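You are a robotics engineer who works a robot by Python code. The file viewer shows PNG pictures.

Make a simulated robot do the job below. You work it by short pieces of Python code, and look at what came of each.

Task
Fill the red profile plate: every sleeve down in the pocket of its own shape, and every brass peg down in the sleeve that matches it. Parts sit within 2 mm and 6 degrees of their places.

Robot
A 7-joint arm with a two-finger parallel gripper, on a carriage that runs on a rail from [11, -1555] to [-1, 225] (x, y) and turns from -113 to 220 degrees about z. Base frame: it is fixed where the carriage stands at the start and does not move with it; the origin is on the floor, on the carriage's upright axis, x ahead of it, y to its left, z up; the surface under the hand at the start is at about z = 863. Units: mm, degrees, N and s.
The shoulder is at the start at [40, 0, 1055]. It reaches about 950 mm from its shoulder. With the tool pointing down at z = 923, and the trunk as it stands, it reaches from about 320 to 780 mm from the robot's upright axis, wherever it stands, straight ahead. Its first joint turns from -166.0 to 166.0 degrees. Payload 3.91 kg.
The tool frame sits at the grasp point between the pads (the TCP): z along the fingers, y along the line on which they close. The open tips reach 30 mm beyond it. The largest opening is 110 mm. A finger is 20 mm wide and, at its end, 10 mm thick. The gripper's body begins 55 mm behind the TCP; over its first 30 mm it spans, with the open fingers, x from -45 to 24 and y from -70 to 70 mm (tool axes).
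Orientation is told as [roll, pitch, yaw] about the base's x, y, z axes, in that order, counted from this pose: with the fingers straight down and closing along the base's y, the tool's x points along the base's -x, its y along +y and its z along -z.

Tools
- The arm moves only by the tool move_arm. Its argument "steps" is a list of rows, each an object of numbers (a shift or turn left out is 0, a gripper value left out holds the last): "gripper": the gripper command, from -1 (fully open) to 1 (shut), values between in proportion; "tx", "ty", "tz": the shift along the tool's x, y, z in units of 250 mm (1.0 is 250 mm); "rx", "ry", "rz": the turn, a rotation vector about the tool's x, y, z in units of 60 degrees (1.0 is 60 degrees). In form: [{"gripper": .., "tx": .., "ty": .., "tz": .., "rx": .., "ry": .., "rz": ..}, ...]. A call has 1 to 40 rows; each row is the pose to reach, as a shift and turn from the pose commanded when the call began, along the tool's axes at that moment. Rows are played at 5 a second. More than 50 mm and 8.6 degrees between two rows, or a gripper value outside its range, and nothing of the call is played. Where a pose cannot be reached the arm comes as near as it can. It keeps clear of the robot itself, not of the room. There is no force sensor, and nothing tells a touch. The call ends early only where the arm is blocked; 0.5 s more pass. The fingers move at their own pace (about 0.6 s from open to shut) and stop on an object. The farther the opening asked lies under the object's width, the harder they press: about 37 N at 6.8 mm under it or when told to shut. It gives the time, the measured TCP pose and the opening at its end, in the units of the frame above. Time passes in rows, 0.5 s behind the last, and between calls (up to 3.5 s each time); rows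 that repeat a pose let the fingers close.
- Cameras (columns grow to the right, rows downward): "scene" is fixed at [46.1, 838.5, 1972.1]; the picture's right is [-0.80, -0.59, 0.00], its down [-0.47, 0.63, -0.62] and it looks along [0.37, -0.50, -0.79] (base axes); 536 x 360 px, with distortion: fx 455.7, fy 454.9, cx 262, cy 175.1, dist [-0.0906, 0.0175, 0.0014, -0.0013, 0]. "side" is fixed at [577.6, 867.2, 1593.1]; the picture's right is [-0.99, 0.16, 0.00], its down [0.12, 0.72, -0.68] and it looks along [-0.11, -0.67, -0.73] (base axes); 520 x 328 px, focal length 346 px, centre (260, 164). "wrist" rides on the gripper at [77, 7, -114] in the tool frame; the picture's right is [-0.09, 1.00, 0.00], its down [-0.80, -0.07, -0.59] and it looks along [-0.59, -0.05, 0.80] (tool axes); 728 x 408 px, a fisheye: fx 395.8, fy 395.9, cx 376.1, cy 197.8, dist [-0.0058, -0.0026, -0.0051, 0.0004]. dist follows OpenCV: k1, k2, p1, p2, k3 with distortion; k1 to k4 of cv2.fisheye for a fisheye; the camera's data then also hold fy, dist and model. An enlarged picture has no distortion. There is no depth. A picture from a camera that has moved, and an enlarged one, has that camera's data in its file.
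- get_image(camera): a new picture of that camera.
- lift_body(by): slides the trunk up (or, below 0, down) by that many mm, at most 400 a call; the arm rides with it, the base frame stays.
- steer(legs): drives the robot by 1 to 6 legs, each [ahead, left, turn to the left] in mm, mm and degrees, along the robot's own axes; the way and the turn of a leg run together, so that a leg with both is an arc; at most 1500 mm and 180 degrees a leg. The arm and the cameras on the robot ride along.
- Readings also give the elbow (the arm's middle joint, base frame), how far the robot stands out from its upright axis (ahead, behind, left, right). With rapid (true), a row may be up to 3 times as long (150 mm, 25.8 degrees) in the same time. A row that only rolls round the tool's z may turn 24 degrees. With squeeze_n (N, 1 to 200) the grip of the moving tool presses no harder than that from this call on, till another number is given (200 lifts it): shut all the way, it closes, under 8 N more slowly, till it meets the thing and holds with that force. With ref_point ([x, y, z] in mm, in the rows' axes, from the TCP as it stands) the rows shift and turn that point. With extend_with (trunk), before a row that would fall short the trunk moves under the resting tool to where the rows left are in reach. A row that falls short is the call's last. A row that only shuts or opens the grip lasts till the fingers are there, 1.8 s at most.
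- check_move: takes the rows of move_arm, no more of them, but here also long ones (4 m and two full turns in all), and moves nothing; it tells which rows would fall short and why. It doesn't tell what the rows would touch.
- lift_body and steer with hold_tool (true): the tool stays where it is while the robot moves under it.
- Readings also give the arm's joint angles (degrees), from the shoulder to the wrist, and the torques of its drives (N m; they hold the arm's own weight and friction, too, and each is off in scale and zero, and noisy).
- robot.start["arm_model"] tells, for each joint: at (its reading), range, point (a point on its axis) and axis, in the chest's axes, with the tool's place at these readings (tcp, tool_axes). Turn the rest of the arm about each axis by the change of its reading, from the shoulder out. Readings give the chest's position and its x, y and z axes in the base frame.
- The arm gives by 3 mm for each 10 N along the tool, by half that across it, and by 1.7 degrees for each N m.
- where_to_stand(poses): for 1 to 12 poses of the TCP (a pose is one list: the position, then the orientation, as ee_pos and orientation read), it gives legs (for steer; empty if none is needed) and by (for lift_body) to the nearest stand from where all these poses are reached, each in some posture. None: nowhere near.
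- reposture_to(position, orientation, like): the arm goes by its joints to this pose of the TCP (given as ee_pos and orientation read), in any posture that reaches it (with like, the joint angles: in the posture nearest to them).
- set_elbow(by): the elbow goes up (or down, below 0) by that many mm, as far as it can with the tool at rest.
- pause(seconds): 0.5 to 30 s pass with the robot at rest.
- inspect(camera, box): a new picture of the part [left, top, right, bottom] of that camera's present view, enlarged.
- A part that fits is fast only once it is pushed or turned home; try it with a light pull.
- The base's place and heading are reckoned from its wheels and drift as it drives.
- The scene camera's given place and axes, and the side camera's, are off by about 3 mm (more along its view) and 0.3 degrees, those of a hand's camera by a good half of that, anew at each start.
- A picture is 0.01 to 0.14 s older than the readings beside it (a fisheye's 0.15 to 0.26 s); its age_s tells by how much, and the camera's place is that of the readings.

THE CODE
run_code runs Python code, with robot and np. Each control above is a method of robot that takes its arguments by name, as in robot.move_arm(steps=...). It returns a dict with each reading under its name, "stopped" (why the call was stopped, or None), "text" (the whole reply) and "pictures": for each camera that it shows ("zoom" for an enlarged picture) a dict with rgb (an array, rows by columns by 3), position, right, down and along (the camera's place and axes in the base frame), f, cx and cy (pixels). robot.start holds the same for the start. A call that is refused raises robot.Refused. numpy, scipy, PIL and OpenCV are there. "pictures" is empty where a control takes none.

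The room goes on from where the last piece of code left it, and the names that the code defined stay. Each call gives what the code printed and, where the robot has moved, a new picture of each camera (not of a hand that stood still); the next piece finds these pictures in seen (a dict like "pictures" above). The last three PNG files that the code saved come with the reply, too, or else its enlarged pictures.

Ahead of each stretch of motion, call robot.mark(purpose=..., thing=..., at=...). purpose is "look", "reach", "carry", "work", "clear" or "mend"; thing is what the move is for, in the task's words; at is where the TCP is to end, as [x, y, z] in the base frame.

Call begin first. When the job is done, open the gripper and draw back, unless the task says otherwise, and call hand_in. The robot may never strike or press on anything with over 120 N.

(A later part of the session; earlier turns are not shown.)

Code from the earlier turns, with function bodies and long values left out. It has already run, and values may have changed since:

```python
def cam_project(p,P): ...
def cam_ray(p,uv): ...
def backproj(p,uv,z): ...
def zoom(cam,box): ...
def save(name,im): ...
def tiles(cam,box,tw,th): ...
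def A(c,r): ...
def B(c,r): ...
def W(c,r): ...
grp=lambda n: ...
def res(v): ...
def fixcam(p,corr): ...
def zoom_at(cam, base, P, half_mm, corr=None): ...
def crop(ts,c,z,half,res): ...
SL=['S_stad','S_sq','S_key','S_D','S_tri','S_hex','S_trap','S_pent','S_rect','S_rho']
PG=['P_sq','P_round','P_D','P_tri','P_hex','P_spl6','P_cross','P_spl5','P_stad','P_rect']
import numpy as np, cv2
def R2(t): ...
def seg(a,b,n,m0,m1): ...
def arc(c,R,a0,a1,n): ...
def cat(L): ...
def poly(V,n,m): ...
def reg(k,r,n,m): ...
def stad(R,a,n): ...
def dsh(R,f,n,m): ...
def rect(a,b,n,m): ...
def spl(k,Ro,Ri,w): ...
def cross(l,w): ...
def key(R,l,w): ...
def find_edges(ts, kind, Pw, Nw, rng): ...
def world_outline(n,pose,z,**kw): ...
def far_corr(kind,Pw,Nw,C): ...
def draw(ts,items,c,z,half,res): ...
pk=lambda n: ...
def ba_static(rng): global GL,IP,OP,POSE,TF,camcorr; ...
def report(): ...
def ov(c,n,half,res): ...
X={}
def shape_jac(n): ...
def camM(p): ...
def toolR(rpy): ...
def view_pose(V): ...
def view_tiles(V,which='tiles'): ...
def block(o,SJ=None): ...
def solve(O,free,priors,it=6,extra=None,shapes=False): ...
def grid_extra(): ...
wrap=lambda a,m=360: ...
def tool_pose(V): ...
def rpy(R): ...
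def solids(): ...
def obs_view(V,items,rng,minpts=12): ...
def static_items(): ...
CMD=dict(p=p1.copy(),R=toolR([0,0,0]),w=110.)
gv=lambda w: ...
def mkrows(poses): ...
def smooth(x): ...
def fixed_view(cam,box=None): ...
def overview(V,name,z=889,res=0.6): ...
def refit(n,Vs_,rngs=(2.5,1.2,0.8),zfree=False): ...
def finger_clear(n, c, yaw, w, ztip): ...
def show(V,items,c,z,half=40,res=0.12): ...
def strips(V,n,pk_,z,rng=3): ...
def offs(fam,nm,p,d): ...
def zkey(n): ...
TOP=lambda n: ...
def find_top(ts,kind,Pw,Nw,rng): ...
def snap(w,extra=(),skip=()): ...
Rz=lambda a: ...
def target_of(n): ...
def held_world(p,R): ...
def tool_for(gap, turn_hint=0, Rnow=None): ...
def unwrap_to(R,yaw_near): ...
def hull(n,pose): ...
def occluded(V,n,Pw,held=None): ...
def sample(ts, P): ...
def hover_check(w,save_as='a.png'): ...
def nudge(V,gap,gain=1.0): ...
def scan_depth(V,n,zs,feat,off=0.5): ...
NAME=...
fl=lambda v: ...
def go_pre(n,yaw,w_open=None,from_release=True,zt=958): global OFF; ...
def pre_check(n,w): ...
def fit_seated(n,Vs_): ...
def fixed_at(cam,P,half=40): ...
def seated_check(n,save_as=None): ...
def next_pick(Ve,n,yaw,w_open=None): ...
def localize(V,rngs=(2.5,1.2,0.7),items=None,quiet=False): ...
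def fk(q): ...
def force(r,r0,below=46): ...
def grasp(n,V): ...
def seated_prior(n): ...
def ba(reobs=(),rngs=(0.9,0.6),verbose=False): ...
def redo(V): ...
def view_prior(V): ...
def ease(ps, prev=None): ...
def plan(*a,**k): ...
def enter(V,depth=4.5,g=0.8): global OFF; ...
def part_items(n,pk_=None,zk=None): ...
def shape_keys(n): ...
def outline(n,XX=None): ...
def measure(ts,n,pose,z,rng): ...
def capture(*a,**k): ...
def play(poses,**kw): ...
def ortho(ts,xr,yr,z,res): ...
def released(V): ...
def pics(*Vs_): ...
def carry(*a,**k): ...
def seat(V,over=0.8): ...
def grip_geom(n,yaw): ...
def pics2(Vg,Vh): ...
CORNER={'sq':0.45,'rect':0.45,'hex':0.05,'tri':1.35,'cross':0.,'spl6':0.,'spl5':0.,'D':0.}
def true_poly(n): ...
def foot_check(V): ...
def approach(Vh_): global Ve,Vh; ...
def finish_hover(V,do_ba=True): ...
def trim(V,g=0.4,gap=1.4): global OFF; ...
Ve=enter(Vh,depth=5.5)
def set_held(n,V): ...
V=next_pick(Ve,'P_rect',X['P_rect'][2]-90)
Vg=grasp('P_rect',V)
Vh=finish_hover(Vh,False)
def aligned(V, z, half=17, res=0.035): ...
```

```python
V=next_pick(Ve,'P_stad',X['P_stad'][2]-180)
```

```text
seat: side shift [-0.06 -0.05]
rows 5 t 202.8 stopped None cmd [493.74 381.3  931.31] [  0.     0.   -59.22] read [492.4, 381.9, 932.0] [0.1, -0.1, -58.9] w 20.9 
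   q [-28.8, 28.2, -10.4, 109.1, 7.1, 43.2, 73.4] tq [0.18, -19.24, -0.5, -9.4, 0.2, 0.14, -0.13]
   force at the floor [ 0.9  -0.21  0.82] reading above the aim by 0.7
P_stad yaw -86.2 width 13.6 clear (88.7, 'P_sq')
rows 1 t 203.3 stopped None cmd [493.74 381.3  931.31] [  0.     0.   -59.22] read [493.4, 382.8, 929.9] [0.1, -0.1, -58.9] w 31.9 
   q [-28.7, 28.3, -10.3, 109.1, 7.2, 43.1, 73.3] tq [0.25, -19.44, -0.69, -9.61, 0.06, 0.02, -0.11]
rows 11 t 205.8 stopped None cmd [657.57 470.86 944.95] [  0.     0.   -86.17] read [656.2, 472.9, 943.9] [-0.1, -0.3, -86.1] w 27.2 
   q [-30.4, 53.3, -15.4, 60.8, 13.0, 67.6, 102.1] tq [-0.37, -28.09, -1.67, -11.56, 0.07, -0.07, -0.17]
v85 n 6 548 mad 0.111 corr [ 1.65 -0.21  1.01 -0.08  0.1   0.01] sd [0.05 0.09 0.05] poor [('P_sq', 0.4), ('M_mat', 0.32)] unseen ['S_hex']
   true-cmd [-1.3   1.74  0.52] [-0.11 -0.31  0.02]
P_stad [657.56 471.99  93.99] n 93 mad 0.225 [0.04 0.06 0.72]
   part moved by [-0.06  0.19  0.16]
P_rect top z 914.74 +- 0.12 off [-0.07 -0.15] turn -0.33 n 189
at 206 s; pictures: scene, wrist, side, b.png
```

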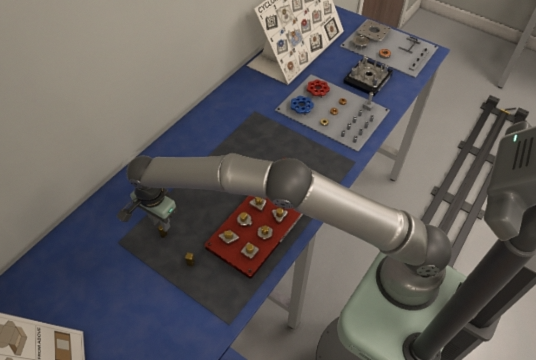

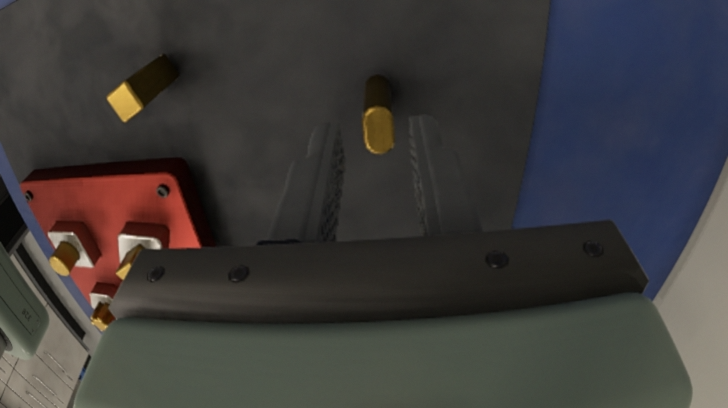

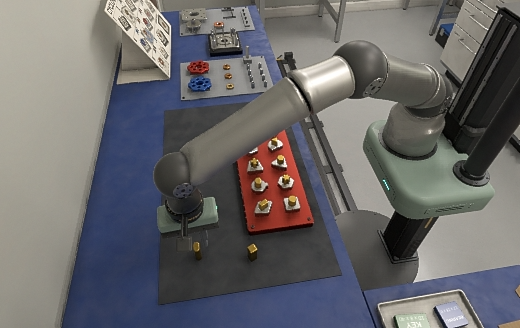

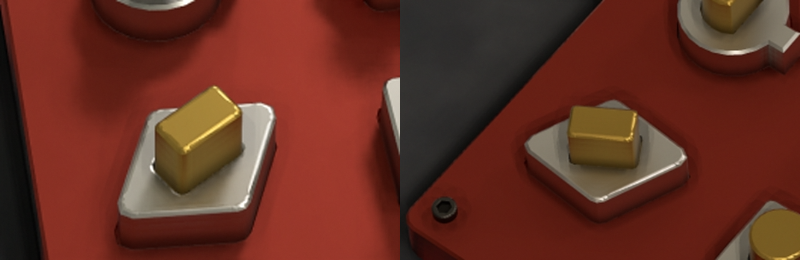

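```python
Vg=grasp('P_stad',V)
if Vg['ok']: Vh=carry(); pics2(Vg,Vh); save('b.png',aligned(Vh,X['zS2'][0]+Vh['res']['gap']+0.9)[50:600])
```

```text
rows 4 t 207.3 stopped None cmd [658.05 470.78 923.95] [  0.     0.   -86.17] read [657.5, 473.5, 923.3] [-0.1, -0.3, -86.1] w 12.7 
   q [-30.3, 54.7, -15.1, 61.4, 13.3, 65.6, 101.9] tq [-0.25, -27.94, -1.69, -11.88, 0.12, 0.1, -0.11]
v86 n 6 436 mad 0.084 corr [ 1.94  0.47  0.07 -0.    0.13 -0.04] sd [0.05 0.06 0.04] poor [] unseen ['S_hex']
   true-cmd [-0.89  1.64  0.53] [-0.07 -0.26  0.01]
P_stad [657.05 471.54  93.81] n 34 mad 0.112 [0.1  0.08 1.26]
   gripping moved it by [-0.51 -0.45 -0.18] width 12.7 expected 13.6 in tool [-0.79 -0.15 17.43]
   free fit turn against the pads -0.03
   in-hand turn 0.03 sd [0.05 0.06 0.04]
carry: turn 41.5
rows 18 t 211.2 stopped None cmd [494.83 102.8  960.84] [  0.     0.   -44.63] read [494.9, 105.2, 959.4] [0.2, 0.0, -44.8] w 12.7 
   q [3.1, 23.6, -12.7, 111.3, 7.3, 45.8, 25.0] tq [0.23, -18.2, -0.4, -10.42, 0.1, 0.04, -0.13]
v87 n 8 745 mad 0.063 corr [ 1.09  0.45  2.1  -0.05  0.12  0.17] sd [0.03 0.03 0.04] poor [('S_stad', 0.19), ('P_spl5', 0.35), ('H_stad', 0.2)] unseen []
   true-cmd [0.07 1.93 0.82] [ 0.11  0.08 -0.26]
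   slip (tool x,y,turn) [-0.26  0.24] 0.66 n 39 mad 0.190 
   foot error [-0.31  1.27] turn error -0.26 gap 3.12 lean [ 0.12 -0.37]
{'zS': 889.06, 'zP': 907.05, 'zS2': 897.11, 'zP2': 915.12, 'dK': 0.88, 'dH': 0.92, 'h_D': -1.96} {'S_stad': array([0.2 , 0.23, 0.2 ]), 'S_sq': array([-0.26,  0.04,  0.05]), 'S_key': array([-0.15,  0.18,  0.42]), 'S_D': array([0.52, 0.09, 0.53]), 'S_tri': array([-0.09, -0.37, -0.16]), 'S_hex': array([-0.11,  0.25,  0.22]), 'S_trap': array([0.22, 0.34, 0.1 ]), 'S_pent': array([-0.28,  0.11,  0.03]), 'S_rect': array([-0.08,  0.03, -0.04]), 'S_rho': array([-0.1 , -0.42,  0.12]), 'P_round': array([-0.11,  0.04,  0.  ]), 'P_D': array([ 0.09,  0.06, -0.29]), 'P_tri': array([0.2 , 0.03, 0.11]), 'P_hex': array([0.54, 0.4 , 0.75]), 'P_spl6': array([ 0.05, -0.03,  0.2 ]), 'P_cross': array([-0.2 ,  0.08,  0.32]), 'P_spl5': array([-0.11, -0.02, -0.11]), 'P_rect': array([0.07, 0.35, 0.15])}
true-cmd [0.02 1.9  0.8 ] foot error [-0.35  1.24] turn error -0.26 gap 3.10
   foot edge: n 28 8 8 shift [ 0.03 -0.13] sd [0.04 0.04] mad 0.07 sides [-0.12, -0.05]
   => foot error [-0.32  1.1 ] turn 0.02 dev [-0.23  0.85  0.6 ]
at 211 s; pictures: scene, wrist, side, a.png, b.png
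```

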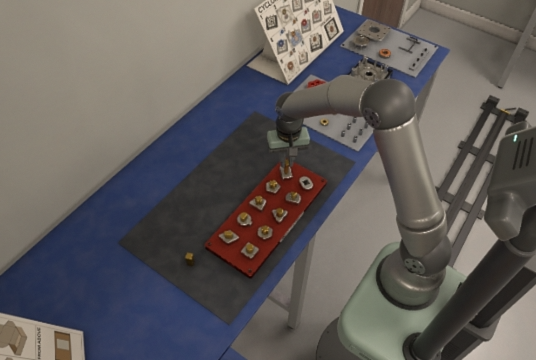

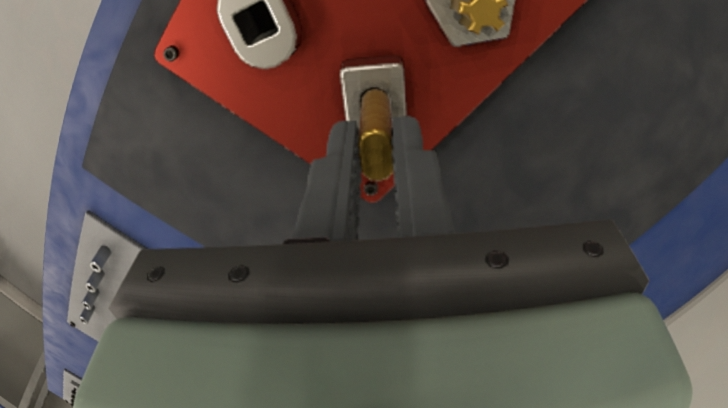

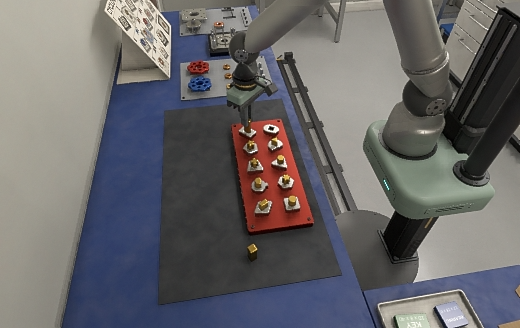

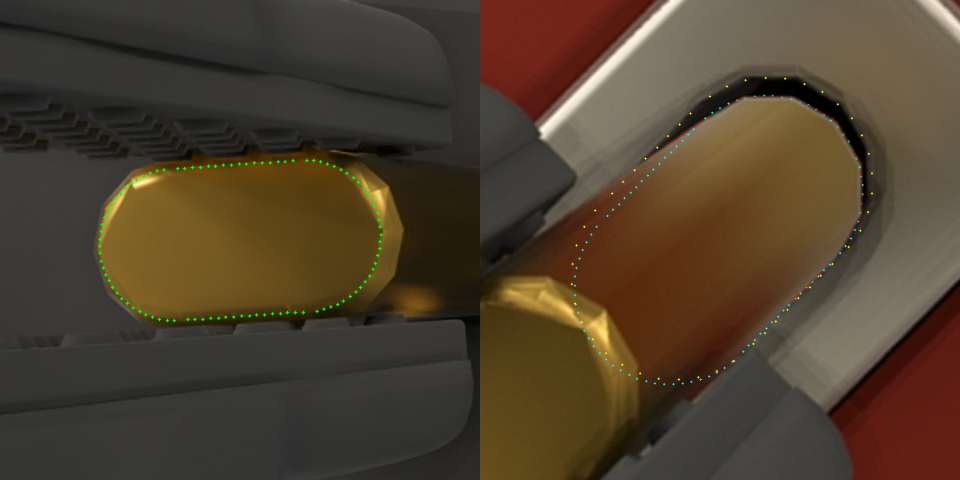

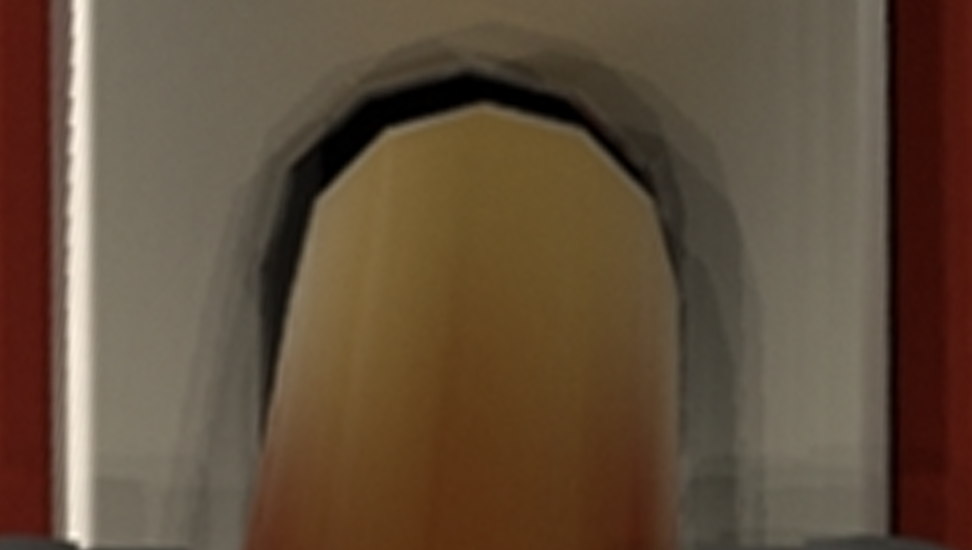

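```python
Vh['res']['err']=np.array([-0.18,1.08]); Ve=enter(Vh,depth=5.5,g=0.6); pics(Ve)
```

```text
correction [ 0.09 -0.74]
rows 5 t 212.3 stopped None cmd [494.91 102.06 952.6 ] [  0.     0.   -44.63] read [496.3, 103.9, 951.4] [0.2, 0.0, -44.8] w 12.7 
   q [3.4, 24.5, -12.5, 111.4, 7.6, 44.8, 24.7] tq [0.42, -18.89, -0.66, -10.58, 0.1, 0.15, -0.16]
v88 n 8 739 mad 0.058 corr [ 1.38 -0.1   2.36 -0.16  0.05  0.01] sd [0.03 0.03 0.03] poor [('S_stad', 0.2), ('S_rect', 0.37), ('H_stad', 0.19), ('H_rect', 0.23)] unseen []
   true-cmd [0.75 1.4  2.53] [ 0.14  0.03 -0.3 ]
   slip (tool x,y,turn) [-0.24  0.44] 0.71 n 42 mad 0.189 
   foot error [ 0.51 -0.01] turn error -0.30 gap -3.41 lean [ 0.06 -0.35]
   force [ 0.44 -0.03 -1.54] in True
at 212 s; pictures: scene, wrist, side, a.png
```

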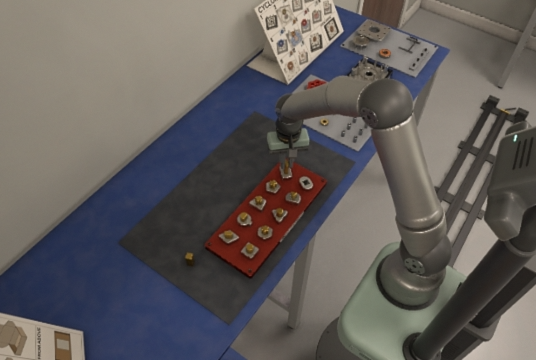

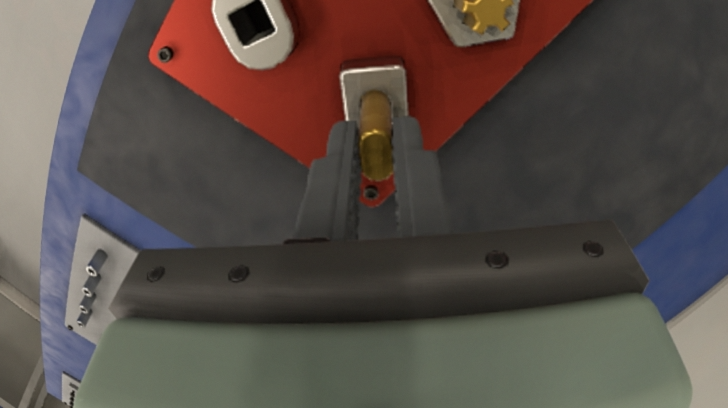

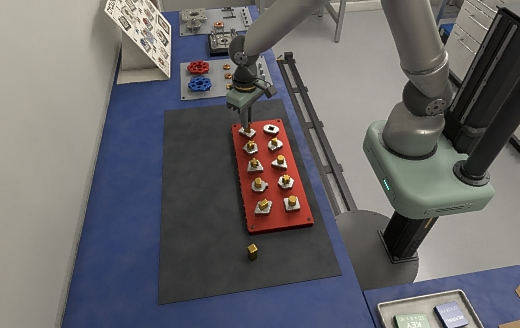

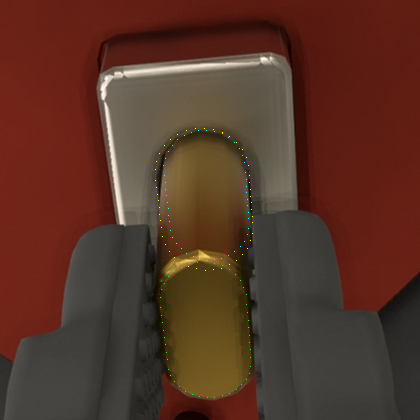

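```python
V=next_pick(Ve,'P_sq',X['P_sq'][2]-90)
```

```text
seat: side shift [-0.29  0.12]
rows 5 t 213.5 stopped None cmd [494.63 102.19 931.54] [  0.     0.   -44.63] read [495.8, 104.3, 931.3] [0.2, 0.0, -44.8] w 12.7 
   q [3.8, 26.5, -12.1, 112.3, 8.3, 41.9, 24.1] tq [0.41, -16.12, -0.58, -7.65, 0.08, -0.05, -0.13]
   force at the floor [-0.03  0.32  7.07] reading above the aim by -0.2
P_sq yaw -65.6 width 17.0 clear (78.2, 'S_rho')
rows 1 t 214.1 stopped None cmd [494.63 102.19 931.54] [  0.     0.   -44.63] read [494.4, 104.2, 930.3] [0.2, -0.2, -44.2] w 23.9 
   q [3.9, 26.5, -12.0, 112.4, 8.2, 41.8, 23.7] tq [0.16, -18.73, -0.81, -9.74, 0.11, 0.18, -0.12]
rows 15 t 217.5 stopped None cmd [536.63 494.09 944.95] [  0.     0.   -65.58] read [536.8, 495.2, 944.7] [-0.2, 0.0, -65.4] w 30.5 
   q [-36.8, 37.8, -10.4, 89.1, 7.9, 54.0, 89.3] tq [0.23, -22.32, -0.88, -10.68, 0.12, -0.04, -0.07]
v89 n 3 232 mad 0.014 corr [ 2.17 -0.02  0.24 -0.1   0.15  0.05] sd [0.11 0.13 0.04] poor [] unseen ['P_round']
   true-cmd [-0.27  1.69  1.02] [-0.29  0.    0.03]
P_sq [536.78 494.62  24.31] n 89 mad 0.067 [0.04 0.04 0.48]
   part moved by [ 0.09 -0.34 -0.11]
P_stad top z 915.13 +- 0.18 off [-0.19  0.  ] turn -0.03 n 96
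at 218 s; pictures: scene, wrist, side, b.png
```

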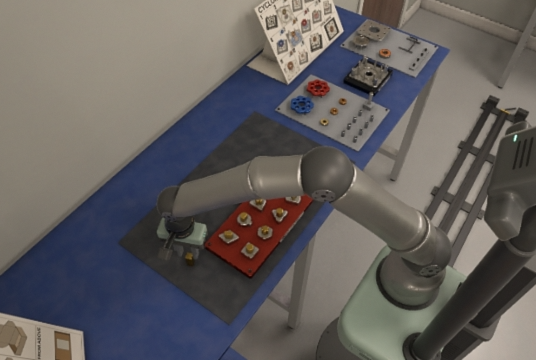

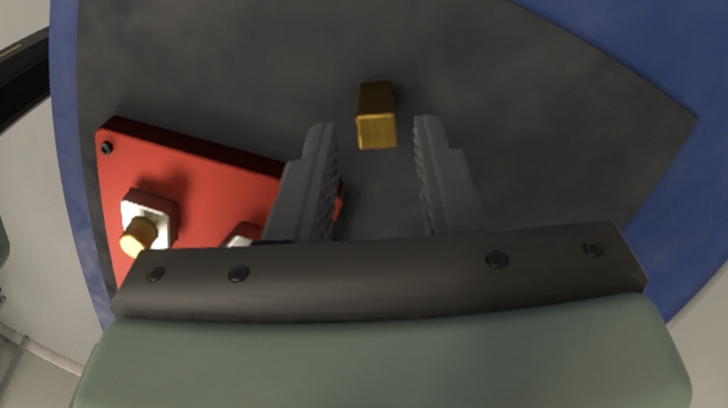

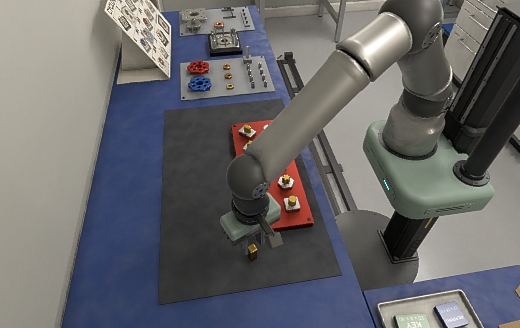

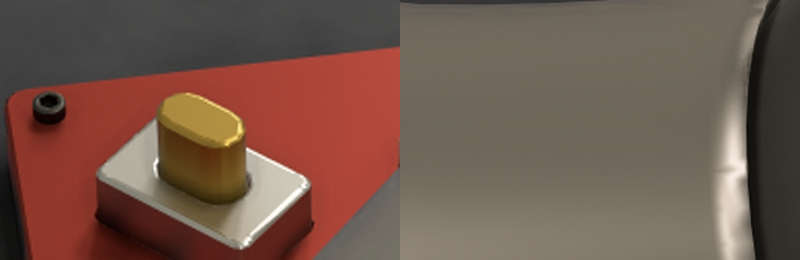

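```python
Vg=grasp('P_sq',V)
if Vg['ok']: Vh=carry(); pics2(Vg,Vh); save('b.png',aligned(Vh,X['zS2'][0]+Vh['res']['gap']+0.9)[50:600])
```

```text
rows 4 t 219.4 stopped None cmd [536.9  493.49 923.95] [  0.     0.   -65.58] read [536.5, 494.9, 924.3] [0.2, 0.0, -65.4] w 16.3 
   q [-36.5, 39.4, -10.1, 90.2, 8.3, 51.0, 88.9] tq [-0.15, -22.16, -0.94, -9.91, 0.04, 0.31, -0.09]
v90 n 3 300 mad 0.022 corr [ 1.04  0.01 -0.65 -0.04  0.14  0.04] sd [0.12 0.04 0.03] poor [] unseen ['P_round']
   true-cmd [0.1  1.44 0.79] [0.14 0.11 0.02]
P_sq [536.58 494.44  24.68] n 71 mad 0.041 [0.05 0.04 0.5 ]
   gripping moved it by [-0.2  -0.18  0.37] width 16.3 expected 17.0 in tool [-0.31 -0.62 17.69]
   free fit turn against the pads 0.24
   in-hand turn 0.05 sd [0.12 0.04 0.03]
carry: turn 36.2
rows 19 t 223.4 stopped None cmd [423.66 102.44 961.1 ] [  0.     0.   -29.41] read [423.2, 102.9, 960.1] [0.0, 0.2, -29.3] w 16.3 
   q [2.6, 15.6, -15.1, 123.8, 6.2, 41.5, 7.5] tq [0.45, -15.38, -0.15, -9.55, -0.03, -0.04, -0.04]
v91 n 12 1073 mad 0.071 corr [ 0.83 -0.07 -0.51 -0.14  0.07 -0.33] sd [0.03 0.03 0.03] poor [('H_stad', 0.43)] unseen ['S_rect']
   true-cmd [0.4  0.37 0.82] [-0.04  0.22 -0.37]
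   slip (tool x,y,turn) [ 0.03 -0.26] -0.12 n 68 mad 0.080 
   foot error [-0.05 -0.79] turn error -0.37 gap 3.12 lean [0.19 0.1 ]
{'zS': 889.06, 'zP': 907.05, 'zS2': 897.11, 'zP2': 915.12, 'dK': 0.88, 'dH': 0.92, 'h_D': -1.96} {'S_stad': array([0.21, 0.24, 0.2 ]), 'S_sq': array([-0.26,  0.04,  0.05]), 'S_key': array([-0.15,  0.18,  0.42]), 'S_D': array([0.5, 0.1, 0.7]), 'S_tri': array([-0.1 , -0.38, -0.06]), 'S_hex': array([-0.11,  0.25,  0.22]), 'S_trap': array([0.22, 0.32, 0.08]), 'S_pent': array([-0.28,  0.11,  0.  ]), 'S_rect': array([-0.08,  0.03, -0.04]), 'S_rho': array([-0.09, -0.4 ,  0.13]), 'P_round': array([-0.11,  0.04,  0.  ]), 'P_D': array([ 0.1 ,  0.04, -0.28]), 'P_tri': array([ 0.24, -0.03, -0.05]), 'P_hex': array([0.56, 0.4 , 0.68]), 'P_spl6': array([ 0.09, -0.01,  0.25]), 'P_cross': array([-0.19,  0.09,  0.34]), 'P_spl5': array([-0.11,  0.01, -0.06]), 'P_stad': array([ 0.12, -0.  , -0.15]), 'P_rect': array([0.06, 0.33, 0.13])}
true-cmd [0.41 0.35 0.81] foot error [-0.06 -0.8 ] turn error -0.35 gap 3.11
   foot edge: n 24 8 8 shift [-0.02  0.24] sd [0.04 0.06] mad 0.02 sides [-0.01, 0.57]
   => foot error [-0.08 -0.56] turn -0.43 dev [ 0.16 -0.7   0.61]
at 223 s; pictures: scene, wrist, side, a.png, b.png
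```

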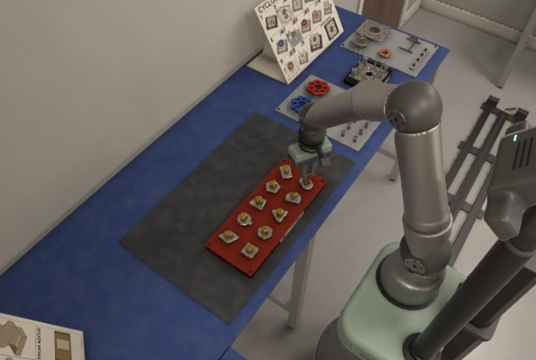

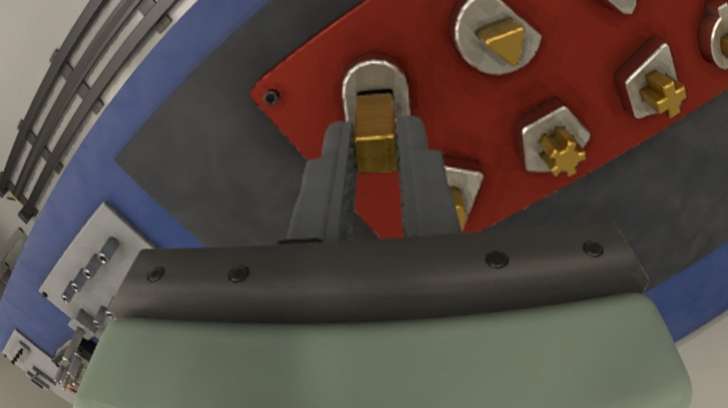

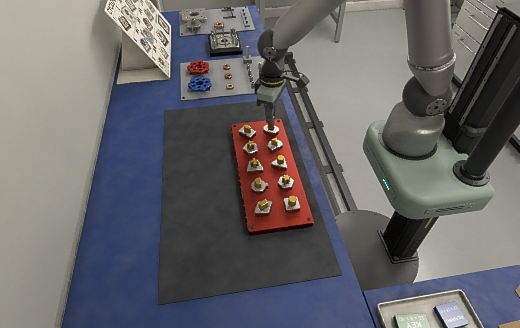

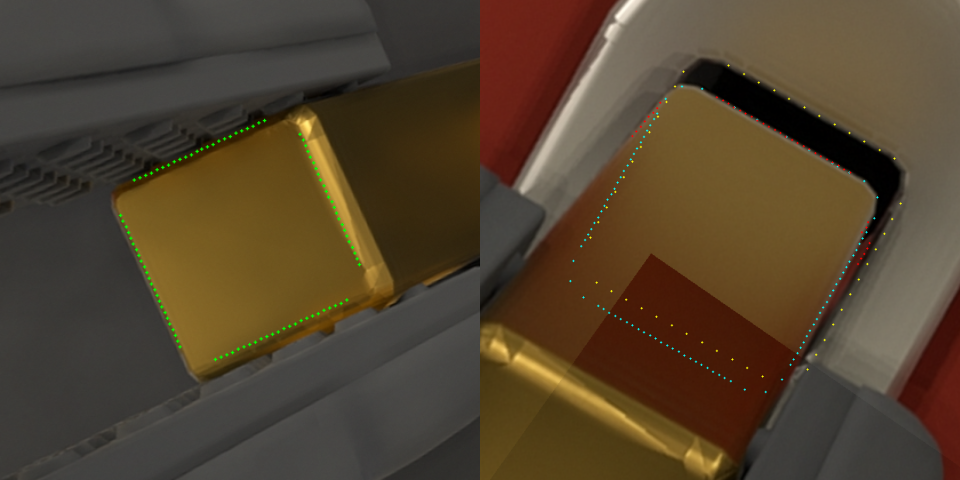

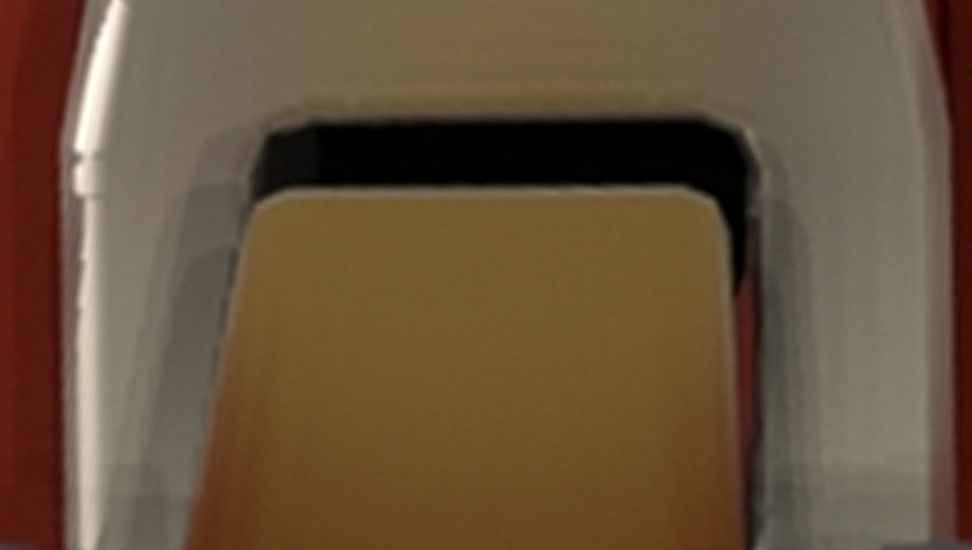

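```python
Vh['res']['eth']=-0.1; Vh['res']['err']=np.array([0.03,-0.58]); Ve=enter(Vh,depth=5.5,g=0.7); pics(Ve)
```

```text
correction [0.02 0.37]
rows 5 t 224.7 stopped None cmd [423.68 102.82 952.85] [  0.     0.   -29.41] read [425.0, 104.2, 951.4] [-0.1, 0.2, -29.2] w 16.3 
   q [2.8, 16.6, -14.8, 124.2, 6.6, 40.1, 7.1] tq [0.3, -15.09, -0.26, -9.49, 0.11, 0.05, -0.09]
v92 n 11 978 mad 0.064 corr [ 1.84  2.02  1.17 -0.1   0.02  0.1 ] sd [0.03 0.03 0.03] poor [('S_stad', 0.2)] unseen ['H_stad']
   true-cmd [0.74 0.8  0.89] [-0.05  0.23  0.14]
   slip (tool x,y,turn) [ 0.04 -0.37] 0.19 n 71 mad 0.065 
   foot error [0.28 0.  ] turn error 0.16 gap -5.05 lean [0.2  0.11]
   force [ 0.05 -0.69  0.19] in True
at 225 s; pictures: scene, wrist, side, a.png
```

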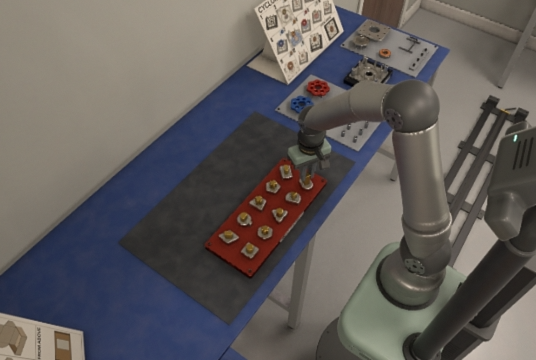

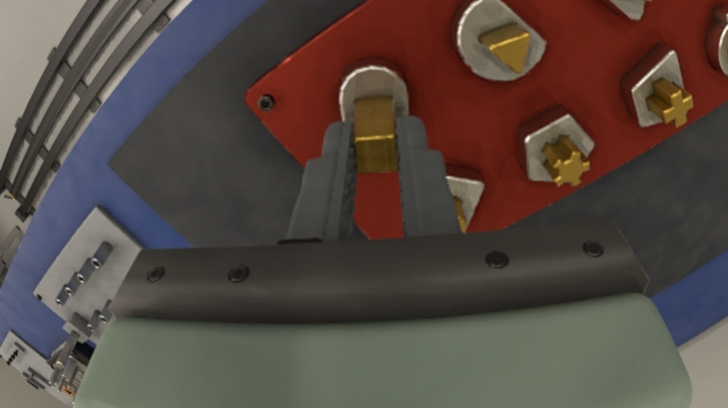

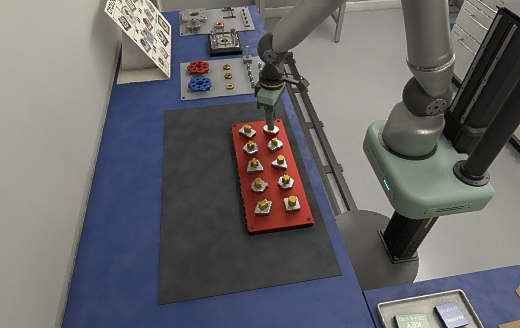

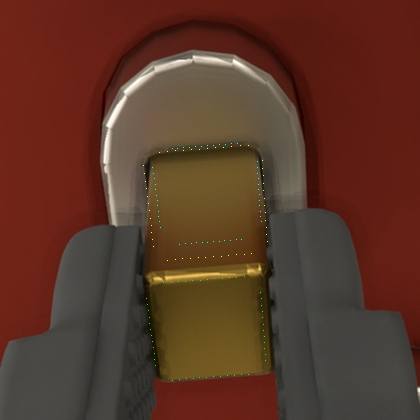

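```python
seat(Ve)
tgt=np.array([405.,112.,1075.])
robot.mark(purpose='clear',thing=NAME['P_sq'],at=fl(tgt))
play([(CMD['p'].copy(),CMD['R'],28.)])
r=play(plan([np.r_[CMD['p'][:2],1000],tgt],toolR([0,0,-8]),110,blend=35,s0=30,s1=5,ws=(28,10),slow_end=4,vslow=4))
Vf=capture(110,maxd=560); p,R=localize(Vf,rngs=(2.6,1.3,0.9,0.6),items=[it for it in Vf['items'] if it[1] not in('P_sq',)])
Vs=fixed_view('side',[222,112,322,240]); Vc=fixed_view('scene',[198,150,335,285])
for n_ in SL+PG:
    old=X[n_].copy()
    print('hand ',end=''); fit_seated(n_,[Vf]); X[n_]=old.copy()
    print('fixed',end=' '); fit_seated(n_,[Vs,Vc]); X[n_]=old
save('a.png',ortho(view_tiles(Vf),(370,550),(35,460),897,0.3)); save('b.png',ortho(view_tiles(Vs),(370,550),(15,450),897,0.3)); save('c.png',ortho(view_tiles(Vc),(370,560),(25,450),897,0.3))
```

```text
seat: side shift [-0.21 -0.24]
rows 5 t 226.0 stopped None cmd [423.47 102.57 931.8 ] [  0.     0.   -29.41] read [423.1, 103.3, 931.4] [0.0, 0.1, -29.2] w 16.3 
   q [3.5, 18.9, -14.3, 125.2, 7.8, 36.8, 6.0] tq [0.3, -14.35, -0.1, -8.27, 0.18, 0.31, -0.1]
   force at the floor [ 0.83 -1.41  2.35] reading above the aim by -0.4
rows 1 t 226.9 stopped None cmd [423.47 102.57 931.8 ] [  0.     0.   -29.41] read [423.0, 103.3, 930.3] [0.0, 0.1, -29.2] w 28.4 
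   q [3.5, 19.0, -14.2, 125.2, 7.9, 36.7, 6.0] tq [-0.66, -14.84, -0.75, -9.15, 0.0, 0.12, -0.09]
rows 9 t 228.8 stopped None cmd [ 405.  112. 1075.] [ 0.  0. -8.] read [404.5, 113.4, 1074.8] [0.2, 0.0, -8.0] w 109.2 
   q [2.7, 2.2, -12.9, 119.1, 0.8, 58.8, -8.0] tq [-0.11, -11.26, 0.45, -11.19, -0.04, 0.22, -0.06]
v93 n 21 1995 mad 0.070 corr [ 0.95  1.7  -1.18 -0.1   0.09  0.08] sd [0.05 0.03 0.04] poor [('M_mat', 0.17)] unseen []
hand S_stad top z 896.67 +- 0.31 off [0.2  0.19] turn 0.18 n 132
fixed S_stad top z 897.63 +- 0.16 off [-0.    0.28] turn -0.44 n 143
hand S_sq top z 897.03 +- 0.20 off [-0.18  0.07] turn -0.00 n 82
fixed S_sq top z 897.49 +- 0.15 off [-0.05  0.13] turn 0.11 n 146
hand S_key top z 897.08 +- 0.23 off [-0.16  0.13] turn 0.38 n 77
fixed S_key top z 897.10 +- 0.16 off [-0.02  0.09] turn 0.60 n 157
hand S_D top z 896.54 +- 0.31 off [0.62 0.13] turn 0.73 n 136
fixed S_D top z 897.74 +- 0.15 off [0.42 0.43] turn 0.38 n 172
hand S_tri top z 897.26 +- 0.35 off [ 0.5  -0.07] turn 0.25 n 106
fixed S_tri top z 897.68 +- 0.16 off [0.35 0.14] turn 0.68 n 132
hand S_hex top z 897.26 +- 0.24 off [-0.13  0.17] turn 0.17 n 87
fixed S_hex top z 896.97 +- 0.22 off [-0.02  0.07] turn 0.46 n 108
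hand S_trap not seen
fixed S_trap top z 897.64 +- 0.16 off [0.37 0.27] turn 0.92 n 157
hand S_pent top z 896.99 +- 0.27 off [-0.2   0.13] turn -0.07 n 86
fixed S_pent top z 897.13 +- 0.15 off [-0.15 -0.05] turn 0.24 n 136
hand S_rect top z 897.24 +- 0.25 off [-0.02  0.04] turn -0.19 n 112
fixed S_rect top z 897.32 +- 0.19 off [0.38 0.29] turn -0.56 n 164
hand S_rho top z 896.99 +- 0.20 off [0.04 0.06] turn 0.24 n 79
fixed S_rho top z 897.18 +- 0.19 off [ 0.31 -0.28] turn 0.16 n 171
hand P_sq top z 913.54 +- 0.47 off [ 0.09 -0.11] turn 0.11 n 96
fixed P_sq top z 915.59 +- 0.15 off [-0.17  0.3 ] turn -0.23 n 164
hand P_round top z 915.21 +- 0.20 off [-0.08 -0.02] turn 0.00 n 88
fixed P_round top z 915.22 +- 0.14 off [-0.02  0.16] turn 0.00 n 158
hand P_D top z 915.31 +- 0.22 off [-0.01 -0.11] turn -0.36 n 95
fixed P_D top z 915.97 +- 0.14 off [-0.02  0.31] turn -0.78 n 183
hand P_tri top z 915.42 +- 0.49 off [ 0.16 -0.14] turn -0.20 n 96
fixed P_tri top z 915.67 +- 0.13 off [0.15 0.23] turn -0.53 n 181
hand P_hex top z 916.19 +- 0.35 off [0.19 0.03] turn 0.68 n 95
fixed P_hex top z 915.20 +- 0.14 off [0.7 0.1] turn 0.53 n 165
hand P_spl6 top z 915.66 +- 0.27 off [-0.08 -0.02] turn 0.11 n 101
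fixed P_spl6 top z 915.71 +- 0.14 off [0.04 0.38] turn 0.10 n 183
hand P_cross top z 915.08 +- 0.30 off [-0.13  0.15] turn 0.52 n 39
fixed P_cross top z 915.20 +- 0.16 off [0.01 0.14] turn 0.64 n 180
hand P_spl5 top z 915.05 +- 0.32 off [-0.1   0.03] turn -0.05 n 85
fixed P_spl5 top z 915.40 +- 0.16 off [0.04 0.1 ] turn -0.11 n 163
hand P_stad top z 915.26 +- 0.31 off [ 0.04 -0.09] turn -0.56 n 96
fixed P_stad top z 915.79 +- 0.13 off [0.11 0.31] turn -0.71 n 183
hand P_rect top z 915.37 +- 0.18 off [-0.28  0.19] turn 1.03 n 84
fixed P_rect top z 915.44 +- 0.16 off [-0.02  0.36] turn -0.26 n 174
at 229 s; pictures: scene, wrist, side, a.png, b.png, c.png
```

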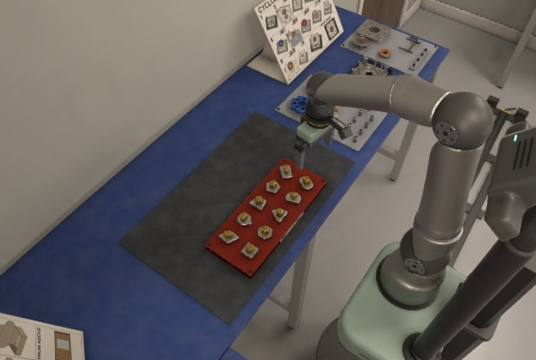

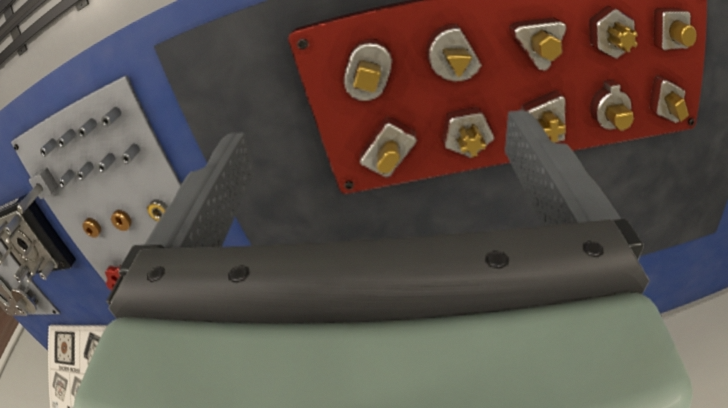

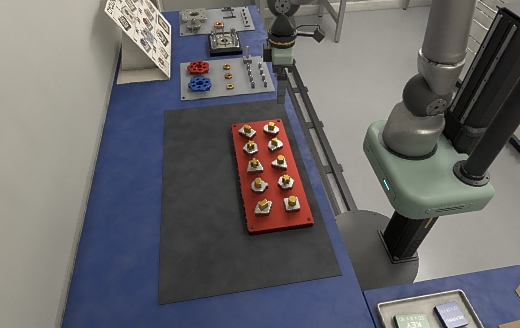

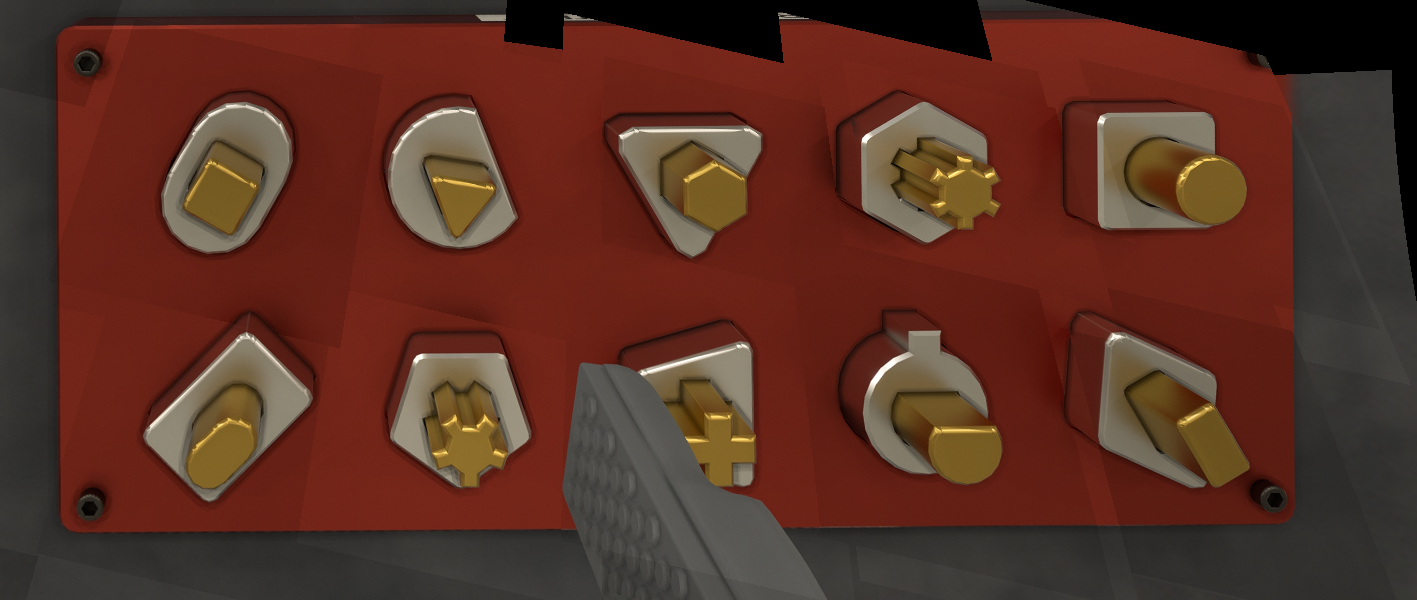

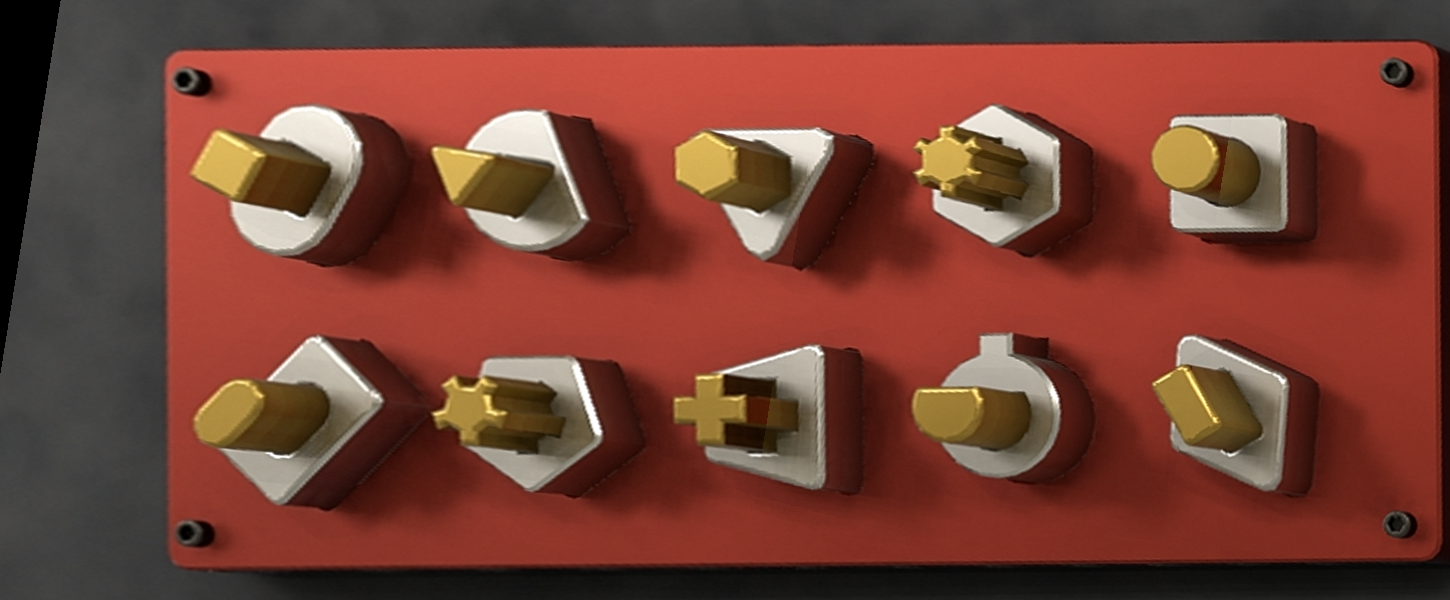

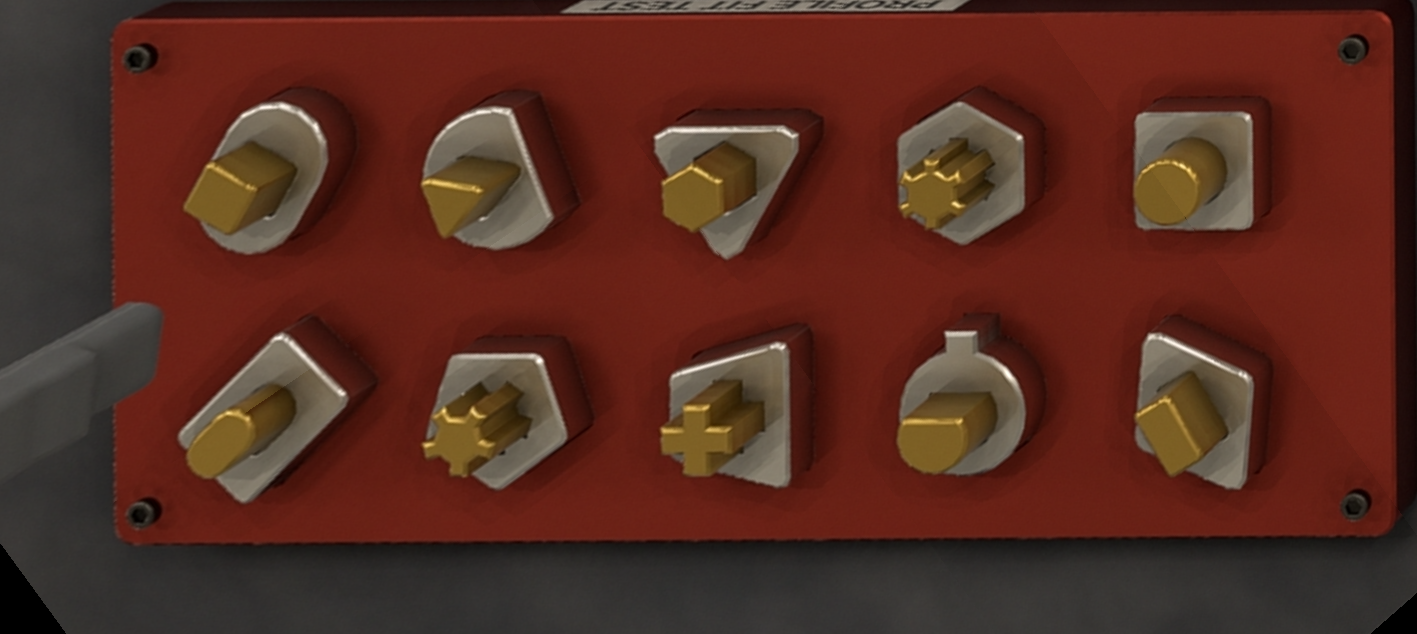

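Request:
hand_in()

```text
Handed in.
```

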